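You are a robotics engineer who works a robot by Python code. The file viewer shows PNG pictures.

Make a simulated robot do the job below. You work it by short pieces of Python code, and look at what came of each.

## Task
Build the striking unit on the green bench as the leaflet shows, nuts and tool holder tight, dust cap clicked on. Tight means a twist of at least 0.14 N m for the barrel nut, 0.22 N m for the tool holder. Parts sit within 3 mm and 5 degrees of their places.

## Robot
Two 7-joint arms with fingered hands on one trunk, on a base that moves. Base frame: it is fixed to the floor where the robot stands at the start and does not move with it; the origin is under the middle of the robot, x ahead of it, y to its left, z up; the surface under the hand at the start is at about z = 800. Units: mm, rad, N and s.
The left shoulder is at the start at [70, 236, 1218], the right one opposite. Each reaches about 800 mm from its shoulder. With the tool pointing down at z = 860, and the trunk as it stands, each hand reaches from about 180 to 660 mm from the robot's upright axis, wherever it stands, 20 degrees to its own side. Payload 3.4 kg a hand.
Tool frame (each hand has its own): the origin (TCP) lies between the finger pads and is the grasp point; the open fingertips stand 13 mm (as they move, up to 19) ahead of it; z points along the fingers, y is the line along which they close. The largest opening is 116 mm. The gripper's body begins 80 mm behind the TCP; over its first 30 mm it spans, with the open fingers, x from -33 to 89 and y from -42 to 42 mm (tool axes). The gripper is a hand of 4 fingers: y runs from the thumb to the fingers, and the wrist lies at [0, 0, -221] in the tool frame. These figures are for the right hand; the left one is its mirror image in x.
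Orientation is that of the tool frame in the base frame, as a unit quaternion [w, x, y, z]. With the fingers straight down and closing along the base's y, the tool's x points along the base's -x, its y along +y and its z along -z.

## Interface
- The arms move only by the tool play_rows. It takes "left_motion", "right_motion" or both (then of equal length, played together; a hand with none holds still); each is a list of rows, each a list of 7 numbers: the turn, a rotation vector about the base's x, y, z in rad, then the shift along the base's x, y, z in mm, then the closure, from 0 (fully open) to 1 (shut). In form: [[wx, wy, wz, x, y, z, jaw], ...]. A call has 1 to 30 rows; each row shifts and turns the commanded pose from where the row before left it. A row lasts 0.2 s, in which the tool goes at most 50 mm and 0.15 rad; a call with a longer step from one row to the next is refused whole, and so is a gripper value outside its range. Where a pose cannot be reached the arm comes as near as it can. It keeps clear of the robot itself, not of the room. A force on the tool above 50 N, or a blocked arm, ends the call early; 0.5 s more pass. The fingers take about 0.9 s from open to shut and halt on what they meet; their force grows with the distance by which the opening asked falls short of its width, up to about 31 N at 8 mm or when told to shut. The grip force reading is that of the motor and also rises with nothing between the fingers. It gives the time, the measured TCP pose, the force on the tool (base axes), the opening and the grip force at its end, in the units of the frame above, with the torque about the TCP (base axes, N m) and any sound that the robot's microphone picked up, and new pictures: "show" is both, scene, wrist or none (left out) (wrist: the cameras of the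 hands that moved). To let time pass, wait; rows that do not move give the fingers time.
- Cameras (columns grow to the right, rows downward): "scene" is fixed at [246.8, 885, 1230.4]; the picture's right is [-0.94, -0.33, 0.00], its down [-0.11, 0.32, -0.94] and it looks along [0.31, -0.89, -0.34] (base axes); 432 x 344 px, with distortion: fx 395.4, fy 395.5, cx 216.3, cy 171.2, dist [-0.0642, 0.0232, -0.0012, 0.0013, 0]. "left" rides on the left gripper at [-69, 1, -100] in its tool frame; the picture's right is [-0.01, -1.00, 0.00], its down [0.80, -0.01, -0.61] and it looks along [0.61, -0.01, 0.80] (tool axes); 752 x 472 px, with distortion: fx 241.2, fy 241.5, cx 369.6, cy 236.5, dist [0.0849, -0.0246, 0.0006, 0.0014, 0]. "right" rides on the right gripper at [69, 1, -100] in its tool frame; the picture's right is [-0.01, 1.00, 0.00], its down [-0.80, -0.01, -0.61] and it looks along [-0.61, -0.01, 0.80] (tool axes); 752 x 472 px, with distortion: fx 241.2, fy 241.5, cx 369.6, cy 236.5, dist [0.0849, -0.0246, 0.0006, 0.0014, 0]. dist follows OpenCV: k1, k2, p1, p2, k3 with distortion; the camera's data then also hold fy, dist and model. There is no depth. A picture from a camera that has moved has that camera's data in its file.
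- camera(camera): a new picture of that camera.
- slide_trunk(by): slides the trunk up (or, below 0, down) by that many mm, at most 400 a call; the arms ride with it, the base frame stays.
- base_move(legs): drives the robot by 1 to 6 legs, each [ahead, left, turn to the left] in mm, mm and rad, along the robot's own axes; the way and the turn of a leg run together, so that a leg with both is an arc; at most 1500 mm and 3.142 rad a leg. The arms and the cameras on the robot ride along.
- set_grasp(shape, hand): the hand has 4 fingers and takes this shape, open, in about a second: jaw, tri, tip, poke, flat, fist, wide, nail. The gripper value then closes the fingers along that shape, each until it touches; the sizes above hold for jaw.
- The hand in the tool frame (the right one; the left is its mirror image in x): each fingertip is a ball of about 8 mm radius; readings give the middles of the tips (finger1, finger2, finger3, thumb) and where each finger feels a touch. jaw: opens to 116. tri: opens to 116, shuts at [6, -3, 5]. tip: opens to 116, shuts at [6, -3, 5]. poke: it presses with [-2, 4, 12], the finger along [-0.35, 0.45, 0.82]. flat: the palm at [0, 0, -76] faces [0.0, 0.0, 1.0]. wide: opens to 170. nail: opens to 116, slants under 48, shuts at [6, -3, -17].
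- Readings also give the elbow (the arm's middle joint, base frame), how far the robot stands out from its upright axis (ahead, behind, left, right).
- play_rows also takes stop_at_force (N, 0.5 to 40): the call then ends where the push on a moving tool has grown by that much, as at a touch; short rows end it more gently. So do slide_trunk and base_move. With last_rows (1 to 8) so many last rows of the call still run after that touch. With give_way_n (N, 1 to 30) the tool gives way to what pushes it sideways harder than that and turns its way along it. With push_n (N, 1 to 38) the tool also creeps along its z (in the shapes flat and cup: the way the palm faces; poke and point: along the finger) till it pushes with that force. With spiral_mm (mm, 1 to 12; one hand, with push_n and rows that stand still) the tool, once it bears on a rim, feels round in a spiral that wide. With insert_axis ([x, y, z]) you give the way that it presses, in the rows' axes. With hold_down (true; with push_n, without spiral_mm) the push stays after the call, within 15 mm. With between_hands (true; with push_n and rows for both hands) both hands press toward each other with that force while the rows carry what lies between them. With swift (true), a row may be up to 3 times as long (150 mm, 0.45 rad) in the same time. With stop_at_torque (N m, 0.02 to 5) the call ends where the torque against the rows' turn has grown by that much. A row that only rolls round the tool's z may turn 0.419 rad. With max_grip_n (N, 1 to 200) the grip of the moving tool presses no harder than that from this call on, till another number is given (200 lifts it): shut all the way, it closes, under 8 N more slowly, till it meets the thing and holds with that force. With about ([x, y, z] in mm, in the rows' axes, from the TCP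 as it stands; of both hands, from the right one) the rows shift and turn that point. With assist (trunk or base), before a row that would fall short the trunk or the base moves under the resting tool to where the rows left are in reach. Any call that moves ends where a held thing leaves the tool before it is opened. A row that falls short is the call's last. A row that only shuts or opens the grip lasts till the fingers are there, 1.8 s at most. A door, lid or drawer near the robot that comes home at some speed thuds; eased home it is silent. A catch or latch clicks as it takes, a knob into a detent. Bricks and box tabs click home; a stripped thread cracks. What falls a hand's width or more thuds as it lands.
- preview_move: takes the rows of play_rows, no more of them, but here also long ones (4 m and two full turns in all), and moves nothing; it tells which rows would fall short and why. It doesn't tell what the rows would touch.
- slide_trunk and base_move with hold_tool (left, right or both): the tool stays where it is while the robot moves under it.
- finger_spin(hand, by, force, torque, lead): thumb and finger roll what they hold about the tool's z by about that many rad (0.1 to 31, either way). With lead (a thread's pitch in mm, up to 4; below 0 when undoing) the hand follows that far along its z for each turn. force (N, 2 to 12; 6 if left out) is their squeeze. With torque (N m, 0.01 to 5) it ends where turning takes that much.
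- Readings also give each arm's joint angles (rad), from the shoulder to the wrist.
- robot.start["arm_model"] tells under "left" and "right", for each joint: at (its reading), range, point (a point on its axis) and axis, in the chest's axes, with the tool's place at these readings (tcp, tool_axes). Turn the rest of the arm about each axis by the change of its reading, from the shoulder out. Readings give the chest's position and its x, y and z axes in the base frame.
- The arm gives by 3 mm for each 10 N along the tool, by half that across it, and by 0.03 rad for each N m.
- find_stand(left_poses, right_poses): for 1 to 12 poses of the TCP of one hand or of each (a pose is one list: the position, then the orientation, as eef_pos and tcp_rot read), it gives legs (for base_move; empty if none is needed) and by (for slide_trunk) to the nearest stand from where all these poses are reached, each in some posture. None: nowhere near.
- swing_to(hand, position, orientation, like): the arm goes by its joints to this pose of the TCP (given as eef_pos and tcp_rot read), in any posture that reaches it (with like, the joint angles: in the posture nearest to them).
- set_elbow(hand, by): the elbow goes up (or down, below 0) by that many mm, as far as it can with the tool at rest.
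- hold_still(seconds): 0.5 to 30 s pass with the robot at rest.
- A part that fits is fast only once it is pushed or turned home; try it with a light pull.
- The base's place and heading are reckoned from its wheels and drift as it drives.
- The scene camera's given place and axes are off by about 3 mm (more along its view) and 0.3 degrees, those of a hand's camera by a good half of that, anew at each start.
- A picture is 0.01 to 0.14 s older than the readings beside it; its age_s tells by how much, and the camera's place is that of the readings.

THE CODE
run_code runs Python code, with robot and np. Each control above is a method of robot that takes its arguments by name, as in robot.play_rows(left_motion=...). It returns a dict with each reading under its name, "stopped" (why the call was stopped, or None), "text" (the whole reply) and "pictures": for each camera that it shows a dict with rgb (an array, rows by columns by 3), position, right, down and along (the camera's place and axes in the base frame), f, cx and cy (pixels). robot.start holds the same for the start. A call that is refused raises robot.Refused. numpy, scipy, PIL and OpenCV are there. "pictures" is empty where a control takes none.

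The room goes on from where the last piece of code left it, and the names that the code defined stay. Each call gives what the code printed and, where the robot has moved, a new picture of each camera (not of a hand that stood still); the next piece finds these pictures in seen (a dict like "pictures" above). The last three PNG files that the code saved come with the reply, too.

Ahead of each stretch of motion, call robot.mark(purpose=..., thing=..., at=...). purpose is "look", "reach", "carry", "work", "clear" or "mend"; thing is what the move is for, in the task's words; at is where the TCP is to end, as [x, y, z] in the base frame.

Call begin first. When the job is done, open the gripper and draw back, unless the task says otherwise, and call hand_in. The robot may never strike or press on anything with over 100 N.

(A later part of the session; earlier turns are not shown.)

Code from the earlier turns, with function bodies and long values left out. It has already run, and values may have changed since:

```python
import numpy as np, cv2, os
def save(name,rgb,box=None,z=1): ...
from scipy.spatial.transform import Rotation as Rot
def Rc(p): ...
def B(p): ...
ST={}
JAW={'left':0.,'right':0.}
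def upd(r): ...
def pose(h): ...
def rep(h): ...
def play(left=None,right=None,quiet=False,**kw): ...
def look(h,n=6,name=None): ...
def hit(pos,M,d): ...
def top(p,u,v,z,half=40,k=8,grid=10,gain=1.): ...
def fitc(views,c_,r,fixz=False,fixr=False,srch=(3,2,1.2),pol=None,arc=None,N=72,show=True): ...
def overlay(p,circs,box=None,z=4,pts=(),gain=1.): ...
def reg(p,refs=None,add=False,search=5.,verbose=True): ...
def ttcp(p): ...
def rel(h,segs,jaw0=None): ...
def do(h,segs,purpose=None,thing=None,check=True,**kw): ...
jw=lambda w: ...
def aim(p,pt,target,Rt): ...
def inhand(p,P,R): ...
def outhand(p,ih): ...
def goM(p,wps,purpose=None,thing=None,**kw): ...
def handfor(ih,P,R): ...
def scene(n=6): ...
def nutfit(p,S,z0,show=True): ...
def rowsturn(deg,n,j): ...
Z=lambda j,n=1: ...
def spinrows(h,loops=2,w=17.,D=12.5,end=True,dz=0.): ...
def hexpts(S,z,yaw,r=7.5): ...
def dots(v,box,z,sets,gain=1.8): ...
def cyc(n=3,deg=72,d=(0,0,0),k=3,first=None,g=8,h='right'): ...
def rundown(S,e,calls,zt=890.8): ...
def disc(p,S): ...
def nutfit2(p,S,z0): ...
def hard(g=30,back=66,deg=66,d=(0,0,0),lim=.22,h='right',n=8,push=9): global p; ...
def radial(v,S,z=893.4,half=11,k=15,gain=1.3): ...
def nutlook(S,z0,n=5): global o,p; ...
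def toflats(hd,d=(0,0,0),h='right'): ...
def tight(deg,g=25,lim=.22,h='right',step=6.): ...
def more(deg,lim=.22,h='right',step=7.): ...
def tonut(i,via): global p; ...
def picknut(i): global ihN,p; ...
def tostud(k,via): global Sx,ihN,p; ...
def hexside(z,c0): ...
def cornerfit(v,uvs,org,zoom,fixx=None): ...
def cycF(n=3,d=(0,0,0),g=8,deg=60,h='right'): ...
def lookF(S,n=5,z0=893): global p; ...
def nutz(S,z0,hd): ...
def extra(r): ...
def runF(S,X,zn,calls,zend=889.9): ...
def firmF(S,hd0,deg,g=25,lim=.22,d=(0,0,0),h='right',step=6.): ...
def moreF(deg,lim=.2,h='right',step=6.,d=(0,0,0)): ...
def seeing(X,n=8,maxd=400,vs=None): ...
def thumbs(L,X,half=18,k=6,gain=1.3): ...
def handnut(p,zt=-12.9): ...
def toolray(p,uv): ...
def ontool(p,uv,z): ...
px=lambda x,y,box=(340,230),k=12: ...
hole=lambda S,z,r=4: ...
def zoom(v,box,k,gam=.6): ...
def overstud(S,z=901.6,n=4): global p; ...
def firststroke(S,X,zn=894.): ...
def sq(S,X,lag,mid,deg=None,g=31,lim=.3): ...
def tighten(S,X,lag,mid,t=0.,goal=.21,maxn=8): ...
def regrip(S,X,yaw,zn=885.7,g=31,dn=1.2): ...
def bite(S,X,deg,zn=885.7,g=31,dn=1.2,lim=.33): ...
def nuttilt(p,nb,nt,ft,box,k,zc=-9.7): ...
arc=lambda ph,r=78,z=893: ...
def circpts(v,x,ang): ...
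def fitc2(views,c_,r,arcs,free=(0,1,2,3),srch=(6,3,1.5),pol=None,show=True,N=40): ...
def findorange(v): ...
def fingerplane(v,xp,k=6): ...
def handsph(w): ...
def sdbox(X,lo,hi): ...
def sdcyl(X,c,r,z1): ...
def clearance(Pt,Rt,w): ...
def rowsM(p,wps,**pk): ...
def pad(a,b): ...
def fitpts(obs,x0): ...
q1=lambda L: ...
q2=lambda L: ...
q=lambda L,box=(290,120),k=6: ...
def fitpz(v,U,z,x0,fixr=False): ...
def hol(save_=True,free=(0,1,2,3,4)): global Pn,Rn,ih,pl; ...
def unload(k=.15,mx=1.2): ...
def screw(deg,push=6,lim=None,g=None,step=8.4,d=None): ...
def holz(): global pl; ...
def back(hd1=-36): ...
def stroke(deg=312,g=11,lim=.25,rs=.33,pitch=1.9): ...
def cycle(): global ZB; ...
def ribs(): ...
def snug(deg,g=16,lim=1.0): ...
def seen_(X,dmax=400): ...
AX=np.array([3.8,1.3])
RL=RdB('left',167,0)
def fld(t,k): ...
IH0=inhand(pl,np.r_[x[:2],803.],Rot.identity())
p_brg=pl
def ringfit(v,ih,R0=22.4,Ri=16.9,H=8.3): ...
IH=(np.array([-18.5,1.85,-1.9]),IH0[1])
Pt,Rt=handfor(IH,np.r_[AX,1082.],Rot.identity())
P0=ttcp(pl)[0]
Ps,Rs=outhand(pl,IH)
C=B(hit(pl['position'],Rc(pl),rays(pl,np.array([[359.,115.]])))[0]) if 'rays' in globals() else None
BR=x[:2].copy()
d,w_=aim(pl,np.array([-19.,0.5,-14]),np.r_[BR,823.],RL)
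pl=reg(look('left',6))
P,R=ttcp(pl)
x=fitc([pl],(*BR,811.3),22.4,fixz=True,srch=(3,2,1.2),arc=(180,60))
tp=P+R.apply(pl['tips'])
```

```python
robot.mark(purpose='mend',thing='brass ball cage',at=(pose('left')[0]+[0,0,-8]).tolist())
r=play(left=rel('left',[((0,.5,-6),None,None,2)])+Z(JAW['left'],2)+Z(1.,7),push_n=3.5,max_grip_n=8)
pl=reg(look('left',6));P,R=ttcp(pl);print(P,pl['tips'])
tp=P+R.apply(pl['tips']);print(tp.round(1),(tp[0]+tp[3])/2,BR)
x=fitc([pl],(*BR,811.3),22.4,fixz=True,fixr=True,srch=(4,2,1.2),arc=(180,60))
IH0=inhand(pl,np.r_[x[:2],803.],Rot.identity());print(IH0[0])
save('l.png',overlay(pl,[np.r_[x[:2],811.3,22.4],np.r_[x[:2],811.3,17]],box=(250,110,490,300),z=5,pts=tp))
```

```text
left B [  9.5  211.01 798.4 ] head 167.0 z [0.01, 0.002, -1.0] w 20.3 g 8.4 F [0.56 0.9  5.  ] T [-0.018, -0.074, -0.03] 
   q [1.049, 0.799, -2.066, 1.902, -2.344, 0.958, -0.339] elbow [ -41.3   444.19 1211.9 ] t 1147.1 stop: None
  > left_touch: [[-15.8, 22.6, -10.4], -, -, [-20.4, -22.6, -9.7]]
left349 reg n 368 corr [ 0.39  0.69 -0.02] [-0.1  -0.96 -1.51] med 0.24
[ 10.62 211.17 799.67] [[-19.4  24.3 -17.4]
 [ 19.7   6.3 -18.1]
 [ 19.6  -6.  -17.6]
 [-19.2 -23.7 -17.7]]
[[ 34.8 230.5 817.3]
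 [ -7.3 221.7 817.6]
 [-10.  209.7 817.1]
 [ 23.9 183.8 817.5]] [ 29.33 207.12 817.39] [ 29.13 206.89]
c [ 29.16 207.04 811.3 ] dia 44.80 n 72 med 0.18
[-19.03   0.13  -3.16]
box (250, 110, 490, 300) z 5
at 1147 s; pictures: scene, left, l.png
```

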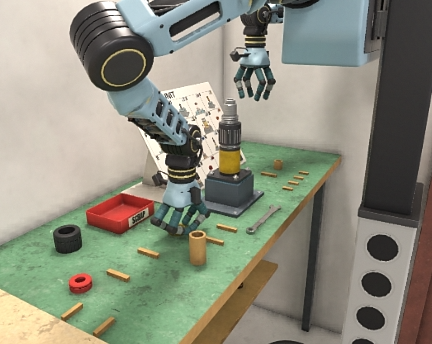

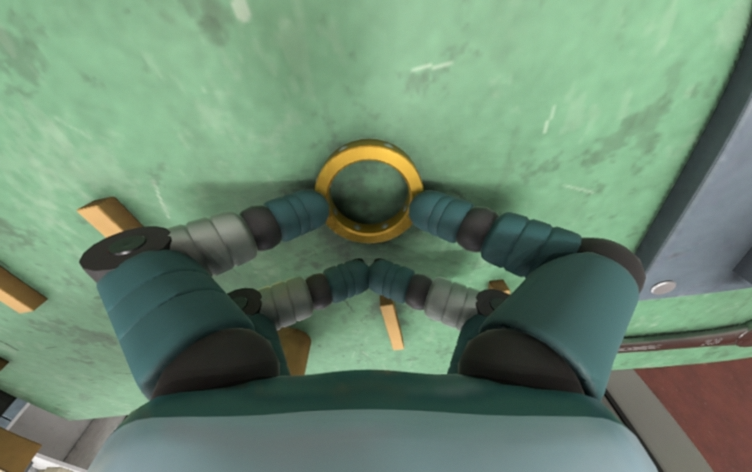

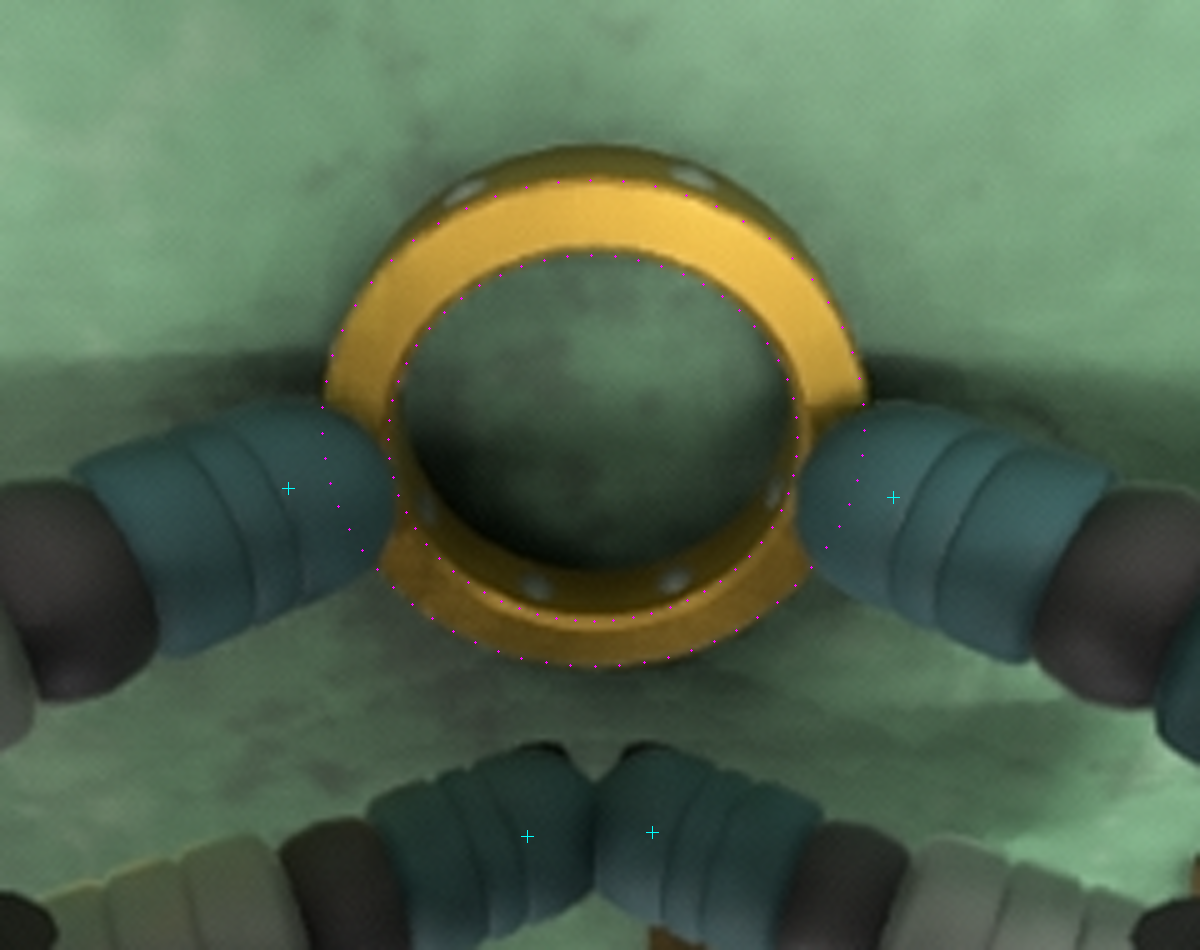

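```python
IH=(np.array([-19.,0.15,-2.3]),IH0[1]);S1=np.array([25.,318.5])
Pt,Rt=handfor(IH,np.r_[S1,817.],Rot.identity());P0=ttcp(pl)[0];print(P0,Pt)
r=goM(pl,[(P0+[0,8,15],RL),(Pt+[0,-30,2],RL),(Pt,RL)],'mend','brass ball cage',pk=dict(step=11))
pl=reg(look('left',6));print(ttcp(pl)[0],pl['tips'])
Ps,Rs=outhand(pl,IH);print(Ps,Rs.as_rotvec(),ringfit(pl,IH))
save('l.png',overlay(pl,[np.r_[Ps+[0,0,8.3],22.4],np.r_[Ps,17]],box=(250,110,490,300),z=5,pts=[(0,313.5,812),(0,323.5,812),(50,313.5,812),(50,323.5,812)]))
```

```text
[ 10.62 211.17 799.67] [  6.47 322.61 814.54]
left B [  6.97 322.73 810.  ] head 167.0 z [-0.002, -0.006, -1.0] w 19.4 g 8.0 F [-0.32 -1.17 -1.2 ] T [0.002, -0.01, -0.01] 
   q [1.117, 1.145, -2.115, 1.951, -2.262, 0.815, -0.654] elbow [-102.74  503.56 1254.7 ] t 1150.5 stop: None
  > left_touch: [[-13.8, 22.3, -9.0], -, -, [-22.8, -21.5, -8.8]]
left350 reg n 155 corr [ 1.25 -1.89 -0.34] [-0.46 -2.33 -0.63] med 0.52
[  6.92 322.17 812.31] [[-18.7  23.  -16.5]
 [ 19.4   5.4 -18.2]
 [ 19.6  -6.  -17.6]
 [-19.2 -23.7 -17.7]]
[ 25.47 318.05 814.59] [-0.    0.01 -0.  ] [-19.13  -0.09 -11.17]
box (250, 110, 490, 300) z 5
at 1150 s; pictures: scene, left, l.png
```

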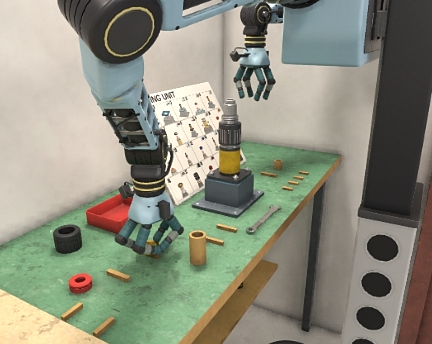

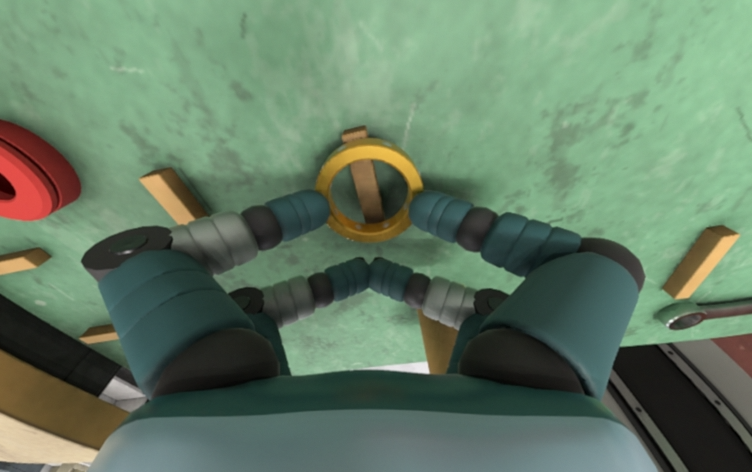

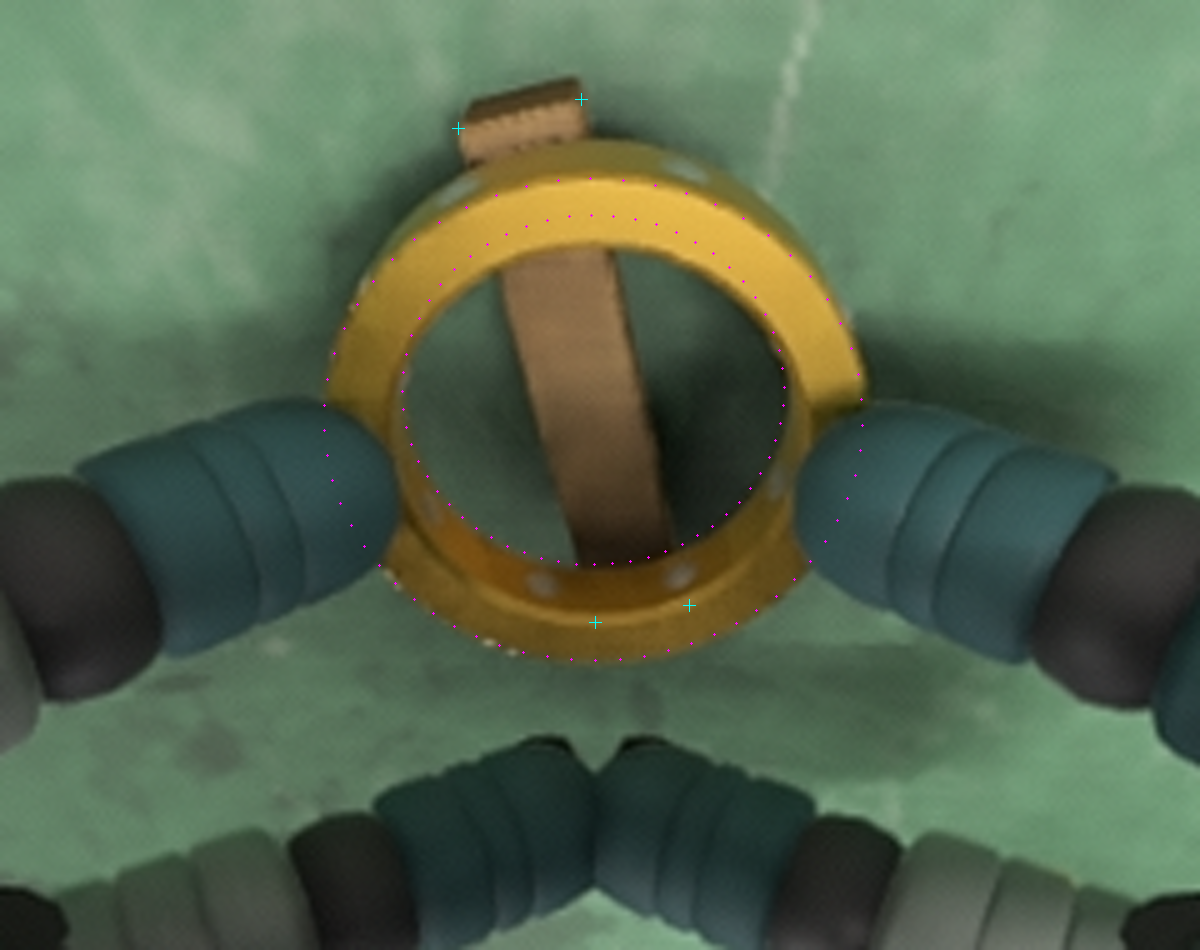

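```python
P0=ttcp(pl)[0]
d=np.r_[Ps[:2],840.]-(P0+[0,0,-2.3+12]);print(d)
r=do('left',[((0,0,-2.3),None,None,1),((0,0,0),None,None,1),((0,0,0),None,jw(42),3),((0,0,12),None,None,2),(d,None,None,3)],'mend','brass ball cage')
r=upd(robot.set_grasp(shape='jaw',hand='left'));JAW['left']=0.;rep('left');extra(r)
pl=reg(look('left',6));print(ttcp(pl)[0],pl['tips'])
x=fitc([pl],(*S1,820.3),22.4,fixz=True,srch=(4,2,1.2))
save('l.png',overlay(pl,[np.r_[x[:2],820.3,22.4],np.r_[x[:2],820.3,17],np.r_[x[:2],812,22.4]],box=(300,130,440,260),z=7,pts=[(0,313.5,812),(0,323.5,812),(50,313.5,812),(50,323.5,812)]))
```

```text
[18.55 -4.13 17.99]
left B [ 24.4  318.96 838.7 ] head 167.0 z [-0.002, -0.006, -1.0] w 41.8 g 0.0 F [0.64 0.41 0.2 ] T [-0.002, 0.01, 0.0] 
   q [1.23, 1.169, -2.131, 2.002, -2.171, 0.876, -0.703] elbow [ -99.3   511.11 1268.2 ] t 1153.7 stop: None
left B [ 24.17 319.13 838.6 ] head 167.0 z [-0.002, -0.006, -1.0] w 113.8 g 0.0 F [-0.03  0.81 -0.4 ] T [0.007, 0.021, 0.03] 
   q [1.23, 1.169, -2.131, 2.002, -2.171, 0.876, -0.703] elbow [ -99.3   511.11 1268.2 ] t 1154.6 stop: None
left351 reg n 460 corr [-0.68 -0.85  0.02] [ 0.94 -1.69 -1.58] med 0.32
[ 25.13 319.11 840.74] [[-19.3  64.3   5.1]
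 [ 19.3  63.5   4.8]
 [ 18.8 -63.6   5.1]
 [-17.7 -63.9   5. ]]
c [ 25.29 317.47 820.3 ] dia 44.77 n 72 med 0.11
box (300, 130, 440, 260) z 7
at 1155 s; pictures: scene, left, l.png
```

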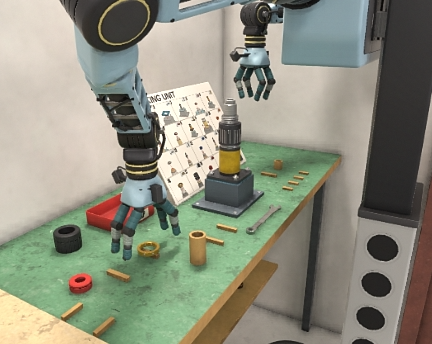

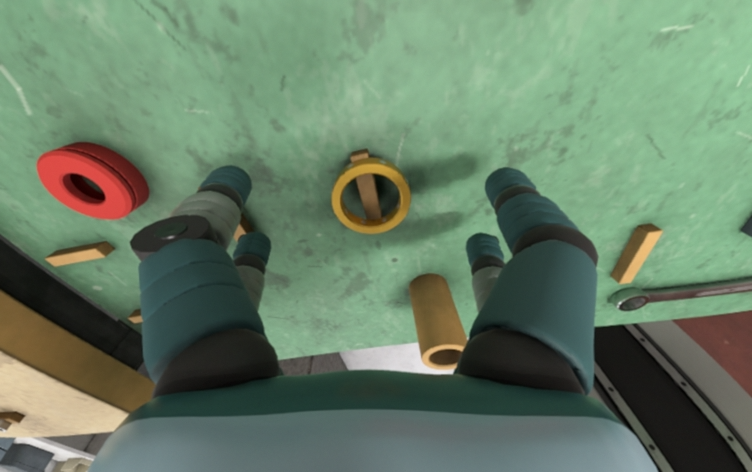

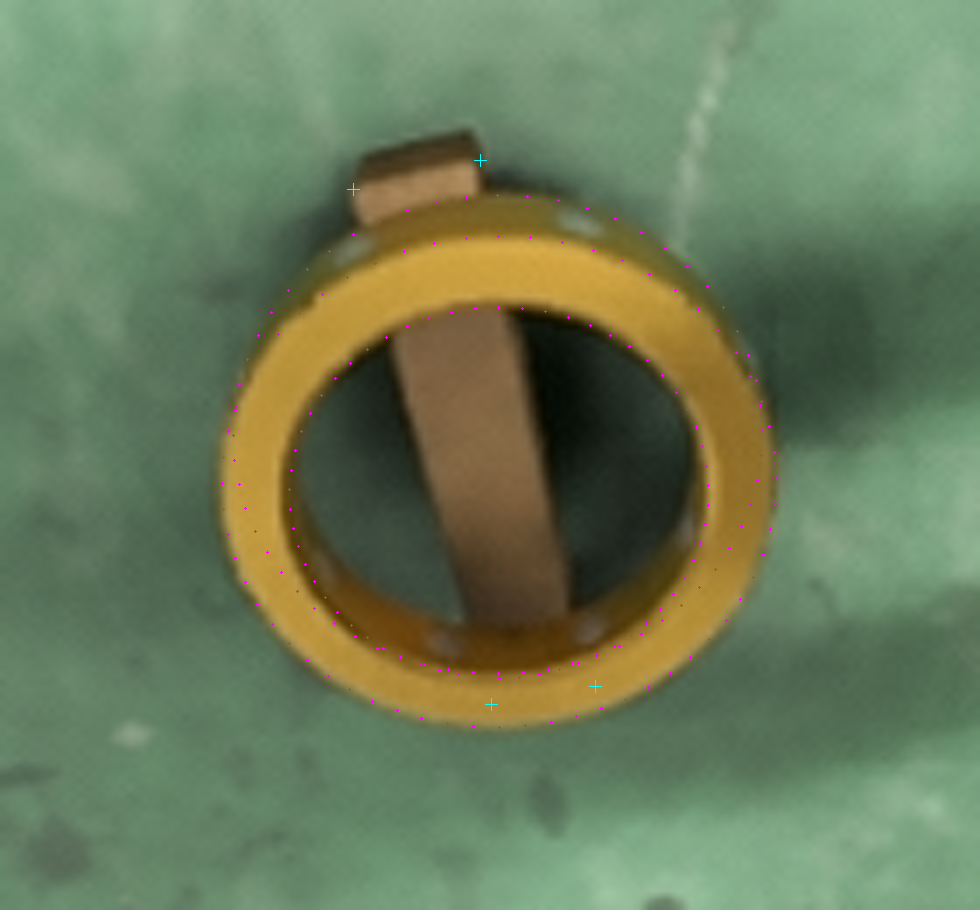

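```python
BR=x[:2].copy();p_cap1=pl
d,w_=aim(pl,np.zeros(3),np.r_[BR,819.8],RL);print(d,w_)
r=do('left',[(d,w_,jw(43),6)],'reach','brass ball cage',max_grip_n=9)
pl=reg(look('left',6));P,R=ttcp(pl);print(P,pl['tips'])
tp=P+R.apply(pl['tips']);print(tp.round(1),tp.mean(0),BR)
save('l.png',overlay(pl,[np.r_[BR,820.3,22.4],np.r_[BR,812,22.4]],box=(260,130,490,320),z=5,pts=tp))
```

```text
[  0.15  -1.64 -20.94] [ 0. -0. -0.]
left B [ 23.25 317.26 817.3 ] head 167.0 z [-0.002, -0.004, -1.0] w 44.4 g 0.0 F [-0.54  0.22  0.5 ] T [-0.023, 0.017, -0.04] 
   q [1.18, 1.115, -2.133, 1.936, -2.197, 0.831, -0.677] elbow [ -90.42  501.91 1256.1 ] t 1156.5 stop: None
left352 reg n 336 corr [ 0.53 -0.38  0.73] [-0.75  0.13 -1.29] med 0.36
[ 24.41 317.17 819.66] [[-19.7  32.2   5. ]
 [ 18.6  30.9   5.1]
 [ 19.9 -32.1   5.2]
 [-19.4 -29.1   5.2]]
[[ 50.8 344.1 814.5]
 [ 13.2 351.4 814.5]
 [ -2.2 290.3 814.6]
 [ 36.8 284.4 814.5]] [ 24.65 317.58 814.53] [ 25.29 317.47]
box (260, 130, 490, 320) z 5
at 1157 s; pictures: scene, left, l.png
```

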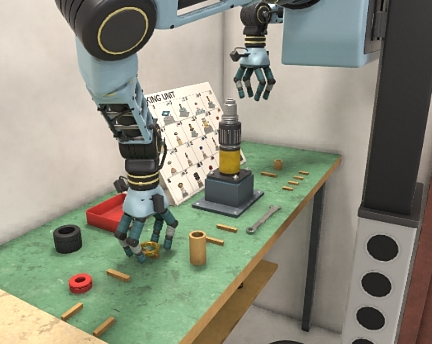

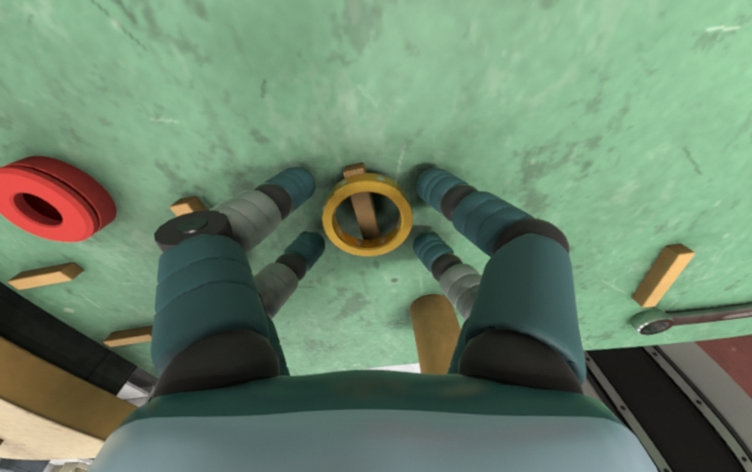

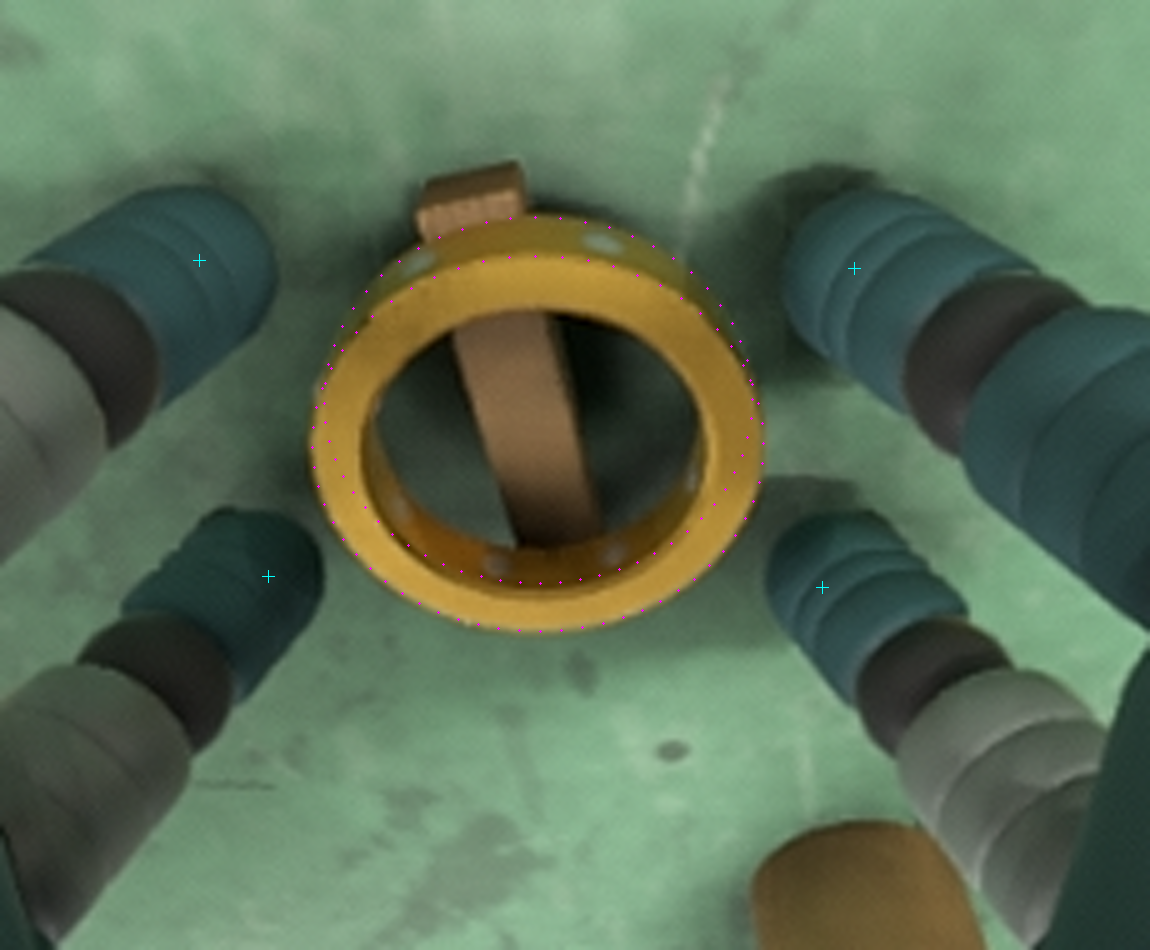

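```python
r=play(left=rel('left',[((.6,.2,.4),None,1.,1)])+Z(1.,7),max_grip_n=6)
pl=reg(look('left',6));P,R=ttcp(pl);print(P,pl['tips'])
tp=P+R.apply(pl['tips']);print(tp.round(1),tp.mean(0),BR)
x=fitc([pl],(*BR,820.3),22.4,fixz=True,fixr=True,srch=(4,2,1.2))
IH0=inhand(pl,np.r_[x[:2],812.],Rot.identity());print(IH0[0])
save('l.png',overlay(pl,[np.r_[x[:2],820.3,22.4],np.r_[x[:2],820.3,17],np.r_[x[:2],812,22.4]],box=(260,130,490,320),z=5,pts=tp))
```

```text
left B [ 25.26 317.99 818.2 ] head 167.0 z [-0.002, -0.006, -1.0] w 27.9 g 4.0 F [0.33 0.46 1.1 ] T [-0.011, 0.008, -0.04] 
   q [1.18, 1.114, -2.131, 1.934, -2.194, 0.833, -0.679] elbow [ -90.42  501.91 1256.1 ] t 1158.7 stop: None
  > left_touch: [[-15.7, 15.6, 4.3], [16.1, 15.9, 5.4], [17.2, -15.8, 4.4], [-15.9, -16.2, 4.1]]
left353 reg n 385 corr [ 0.21 -1.41  0.16] [-0.08 -0.34 -0.35] med 0.31
[ 25.22 317.19 820.09] [[-19.3  22.3   3.8]
 [ 19.   22.4   5. ]
 [ 19.3 -21.8   5.6]
 [-18.6 -21.1   4.1]]
[[ 49.  334.6 816.2]
 [ 11.7 343.3 815. ]
 [  1.5 300.3 814.6]
 [ 38.6 292.4 816.1]] [ 25.22 317.64 815.46] [ 25.29 317.47]
c [ 25.39 317.08 820.3 ] dia 44.80 n 70 med 0.25
[-0.2  -0.04  8.09]
box (260, 130, 490, 320) z 5
at 1159 s; pictures: scene, left, l.png
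```

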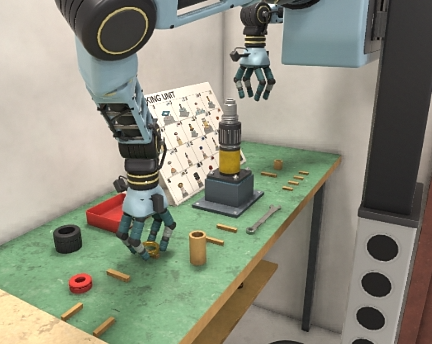

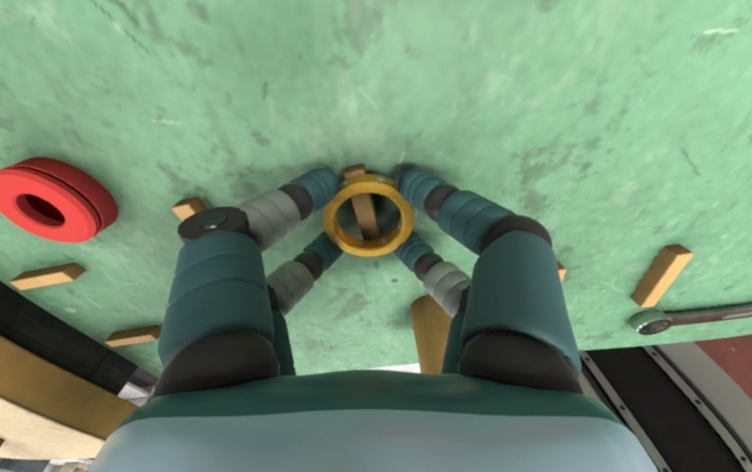

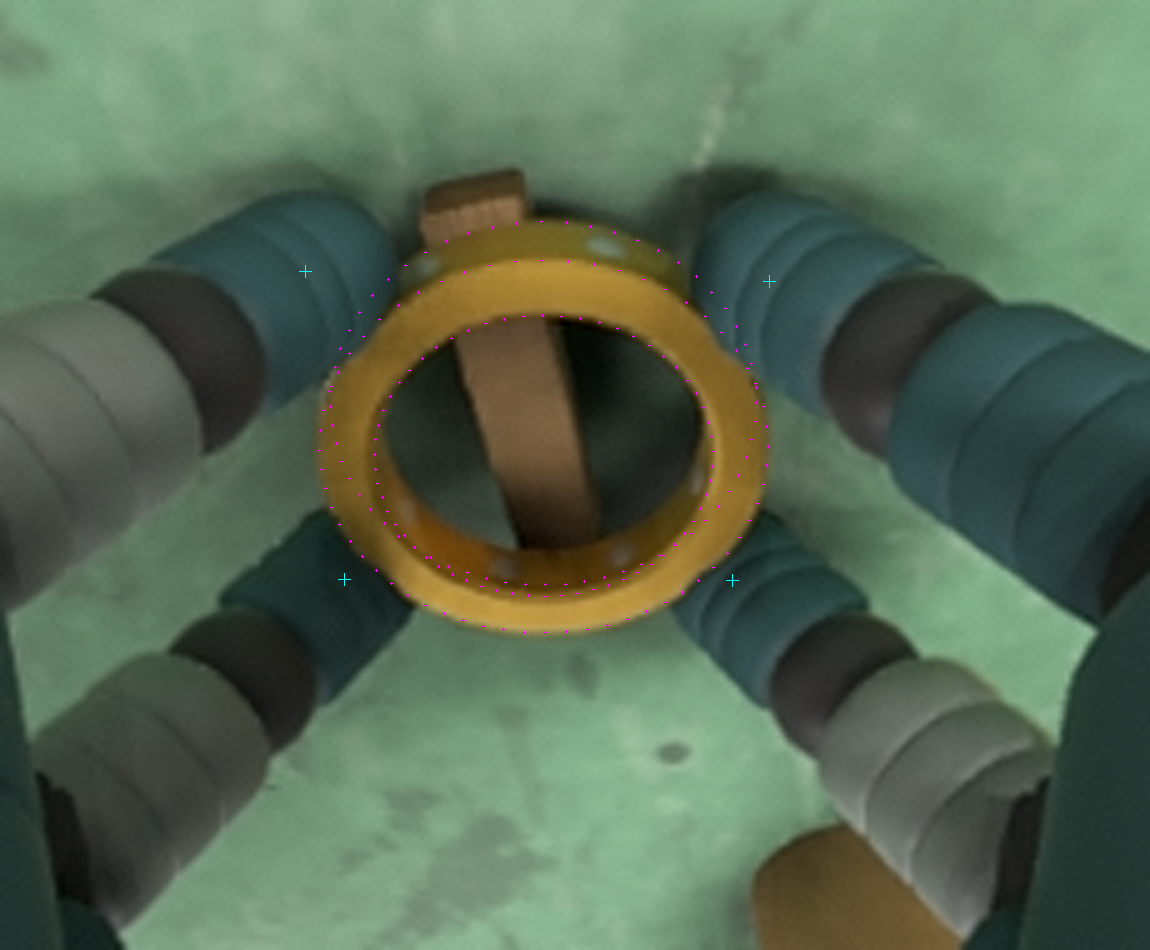

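```python
r=do('left',[((0,0,0),None,None,2),((1,-8,28),None,None,4)],'carry','brass ball cage')
pl=reg(look('left',6));print(ttcp(pl)[0],pl['tips'])
Ps,Rs=outhand(pl,IH0);print(Ps,ringfit(pl,IH0))
save('l.png',overlay(pl,[np.r_[Ps+[0,0,8.3],22.4],np.r_[Ps+[0,0,8.3],17],np.r_[Ps,22.4]],box=(260,130,490,320),z=5))
```

```text
left B [ 27.21 309.08 846.6 ] head 167.0 z [-0.002, -0.006, -1.0] w 27.9 g 4.2 F [-0.33 -0.46  0.6 ] T [-0.018, -0.013, -0.05] 
   q [1.227, 1.155, -2.108, 2.025, -2.173, 0.909, -0.679] elbow [ -95.11  507.12 1264.9 ] t 1160.4 stop: None
  > left_touch: [[-16.0, 16.0, 4.2], [15.9, 16.3, 4.6], [15.8, -16.5, 4.7], [-16.0, -15.8, 3.7]]
left354 reg n 453 corr [-0.27  0.08 -0.75] [-0.72 -1.26 -1.46] med 0.31
[ 27.21 308.41 847.  ] [[-19.3  22.3   3.8]
 [ 19.   22.4   5. ]
 [ 19.3 -21.8   5.6]
 [-18.6 -21.1   4.1]]
[ 27.39 308.3  838.91] [-0.36 -0.08 -0.37]
box (260, 130, 490, 320) z 5
at 1160 s; pictures: scene, left, l.png
```

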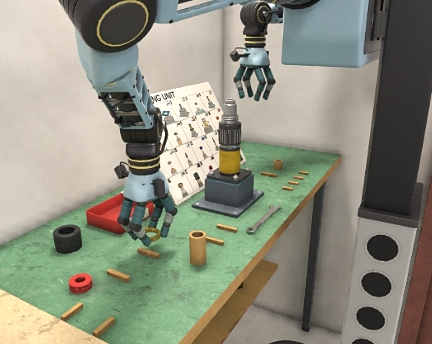

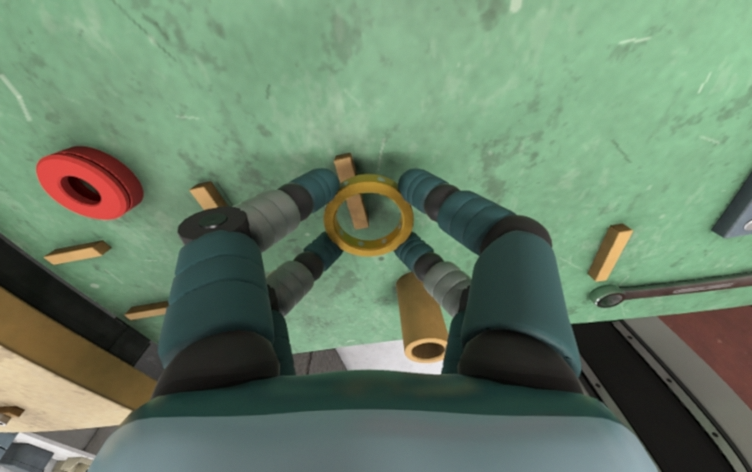

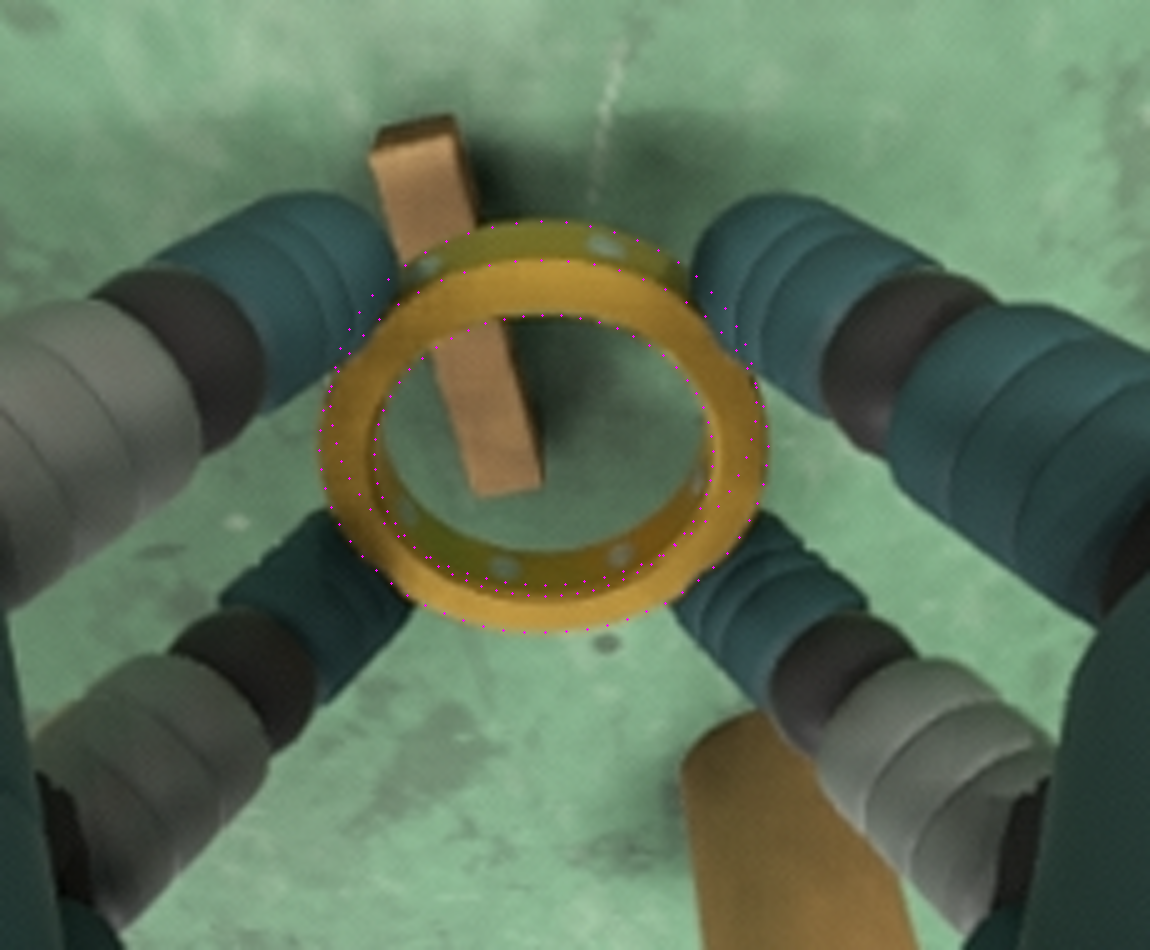

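```python
p_cap2=pl;IH=(np.array([-.3,-.05,8.0]),IH0[1])
Pt,Rt=handfor(IH,np.r_[AX,1083.],Rot.identity());print(Pt)
r=goM(pl,[((30,240,935),RL),((24,125,1070),RL),((10,55,1095),RL),(Pt,Rt)],'carry','brass ball cage',pk=dict(step=22))
pl=reg(look('left',6));print(ttcp(pl)[0],pl['tips'])
Ps,Rs=outhand(pl,IH);print(Ps,Rs.as_rotvec(),ringfit(pl,IH))
save('l.png',overlay(pl,[np.r_[Ps+[0,0,8.3],22.4],np.r_[Ps,17],np.r_[AX,1073.5,12],np.r_[AX,1063,16],np.r_[AX,1015.7,27.8]],box=(270,100,470,290),z=5.5))
```

```text
[   3.53    1.44 1091.  ]
left B [   2.33   -0.03 1091.2 ] head 167.0 z [-0.008, 0.002, -1.0] w 28.6 g 5.9 F [ 0.97 -0.35 -0.5 ] T [-0.026, -0.025, -0.01] 
   q [1.574, 0.23, -1.625, 2.08, -1.59, 1.525, 0.052] elbow [  54.88  300.18 1326.3 ] t 1165.3 stop: None
  > left_touch: [[-16.1, 16.0, 4.1], [16.0, 16.4, 4.2], [15.9, -16.2, 4.8], [-15.9, -16.3, 3.7]]
left355 reg n 1872 corr [ 0.87  1.5  -1.07] [ 3.85  0.83 -0.55] med 0.21
[   3.49    2.63 1091.54] [[-19.3  22.3   3.8]
 [ 19.   20.8   4.4]
 [ 18.6 -20.8   3.6]
 [-18.6 -21.1   4.1]]
[   3.72    2.56 1083.54] [0.01 0.01 0.  ] [ 0.11  0.15 -0.27]
box (270, 100, 470, 290) z 5.5
at 1165 s; pictures: scene, left, l.png
```

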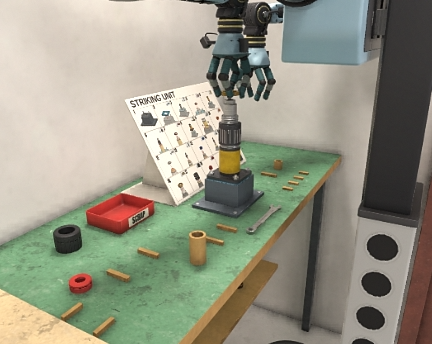

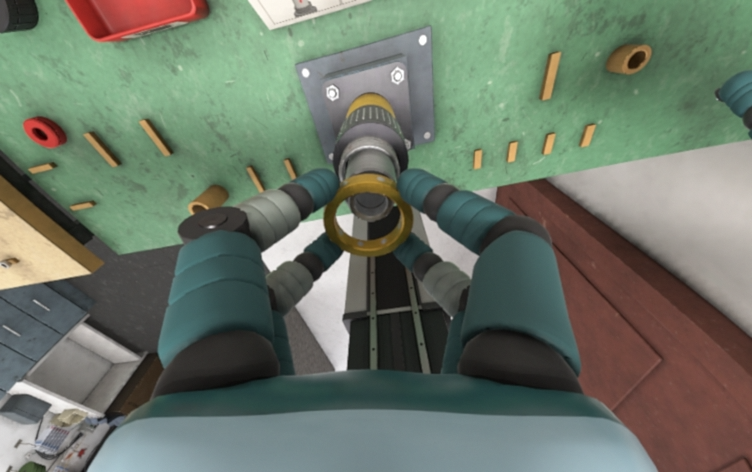

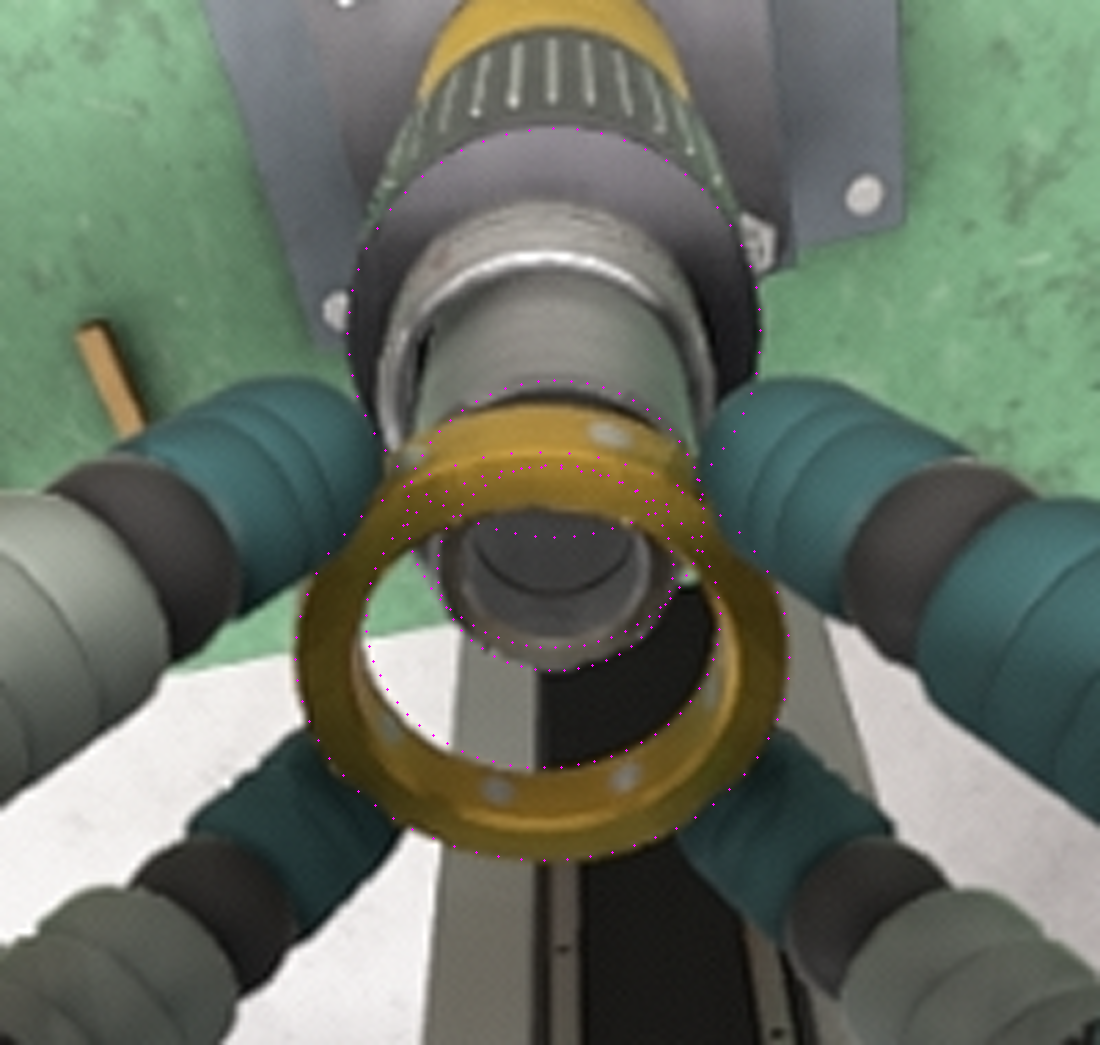

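```python
IH=(np.array([0.,.1,8.0]),IH0[1])
Pt,Rt=handfor(IH,np.r_[AX,1066.],Rot.identity())
d,w_=aim(pl,np.zeros(3),Pt,Rt);print(d,w_)
r=do('left',[(d,w_,None,4)],'carry','brass ball cage')
pl=reg(look('left',6));print(ttcp(pl)[0],pl['tips'])
Ps,Rs=outhand(pl,IH);print(Ps,Rs.as_rotvec(),ringfit(pl,IH))
save('l.png',overlay(pl,[np.r_[Ps+[0,0,8.3],22.4],np.r_[Ps,17],np.r_[AX,1073.5,12],np.r_[AX,1063,16],np.r_[AX,1015.7,27.8]],box=(290,120,450,280),z=6.5))
```

```text
[  0.3   -1.4  -17.54] [-0.01 -0.01 -0.  ]
left B [   2.79    1.56 1073.9 ] head 167.2 z [-0.002, -0.006, -1.0] w 28.6 g 6.5 F [-0.2  -0.64  0.2 ] T [0.0, 0.0, 0.03] 
   q [1.546, 0.239, -1.665, 2.086, -1.644, 1.489, 0.052] elbow [  55.56  304.74 1319.3 ] t 1167.2 stop: None
  > left_touch: [[-15.9, 16.0, 4.5], [16.1, 16.3, 4.1], [16.6, -16.8, 4.9], [-16.8, -15.8, 4.2]]
left356 reg n 1811 corr [0.68 0.59 0.08] [-1.61  0.05 -0.35] med 0.2
[   3.89    2.41 1073.13] [[-19.3  22.3   3.8]
 [ 19.   20.8   4.4]
 [ 18.6 -20.8   3.6]
 [-18.6 -21.1   4.1]]
[   3.91    2.46 1065.13] [-0. -0. -0.] [ 0.22  0.09 -0.04]
box (290, 120, 450, 280) z 6.5
at 1167 s; pictures: scene, left, l.png
```

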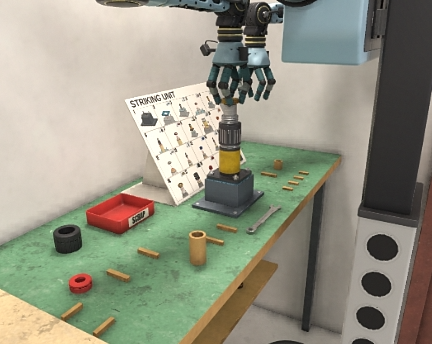

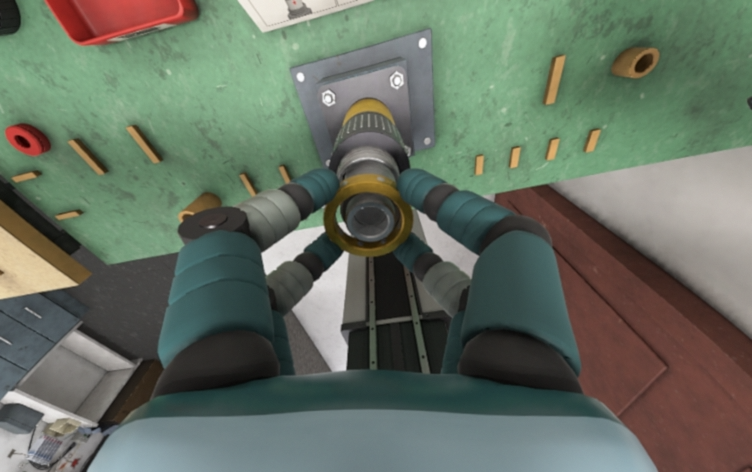

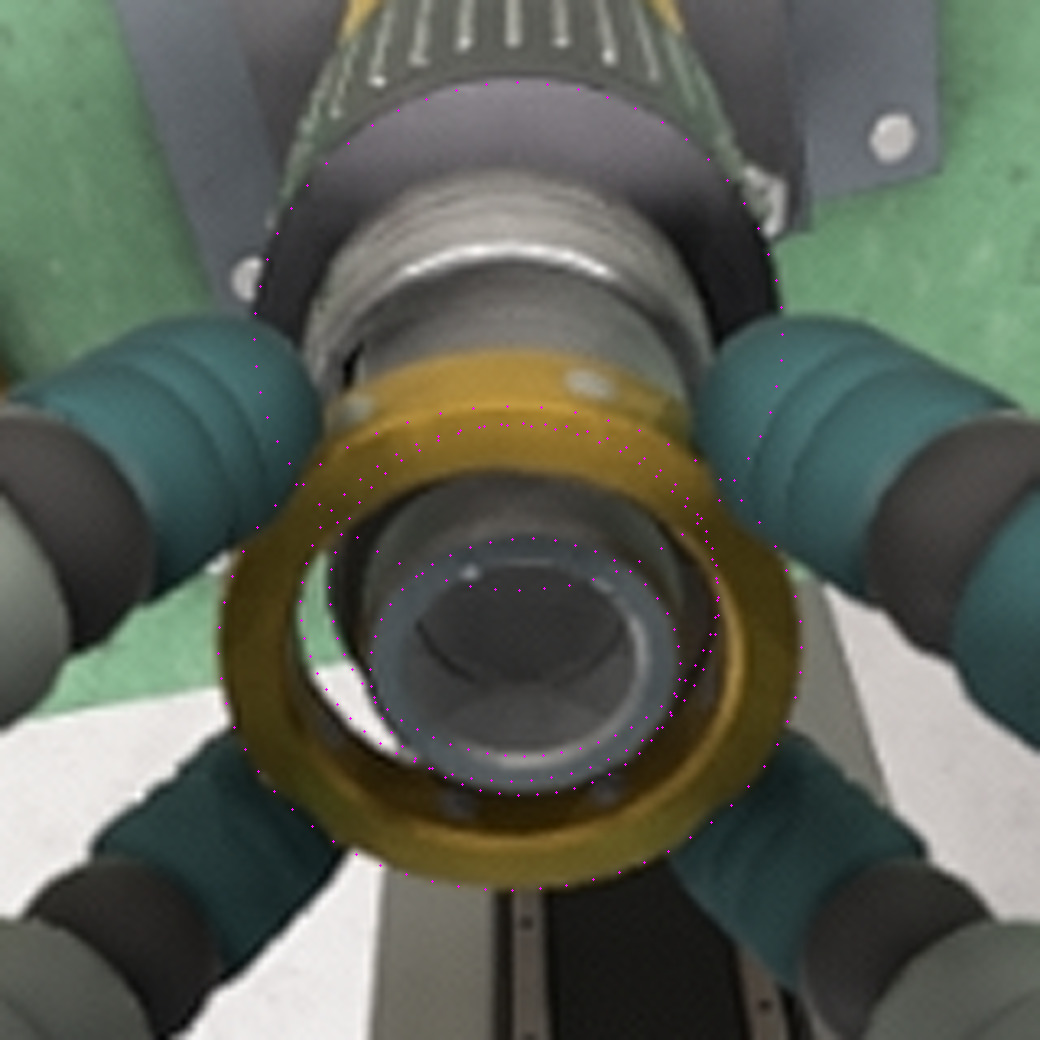

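```python
r=do('left',[((-.1,-1.1,-1.5),None,None,2),((0,0,-8),None,None,3),((0,0,-20),None,None,4)],'carry','brass ball cage',stop_at_force=2.5)
pl=reg(look('left',6));print(ttcp(pl)[0],pl['tips'])
Ps,Rs=outhand(pl,IH);print(Ps,Rs.as_rotvec(),ringfit(pl,IH))
save('l.png',overlay(pl,[np.r_[Ps+[0,0,8.3],22.4],np.r_[AX,1073.5,12],np.r_[AX,1015.7,27.8]],box=(280,130,460,320),z=5.5))
s=scene(6);save('s.png',s['rgb'],box=(190,60,270,180),z=8)
```

```text
left B [   2.09    0.84 1043.5 ] head 166.9 z [-0.002, -0.006, -1.0] w 28.1 g 5.9 F [-0.1  -0.02  0.4 ] T [0.003, -0.02, 0.01] 
   q [1.529, 0.225, -1.738, 2.066, -1.695, 1.429, 0.054] elbow [  53.95  299.01 1309.8 ] t 1169.6 stop: None
  > left_touch: [[-15.8, 16.3, 4.4], [15.7, 16.0, 3.0], [16.4, -16.5, 4.5], [-16.3, -16.2, 3.8]]
left357 reg n 1682 corr [ 1.12  1.42 -0.67] [ 0.78 -1.18  0.54] med 0.2
[   3.7     1.71 1043.88] [[-19.9  20.9   4.5]
 [ 19.   20.8   4.4]
 [ 18.6 -20.8   3.6]
 [-18.7 -21.6   4. ]]
[   3.71    1.77 1035.88] [-0. -0. -0.] [ 0.32 -0.01 -0.05]
box (280, 130, 460, 320) z 5.5
at 1170 s; pictures: scene, left, l.png, s.png
```

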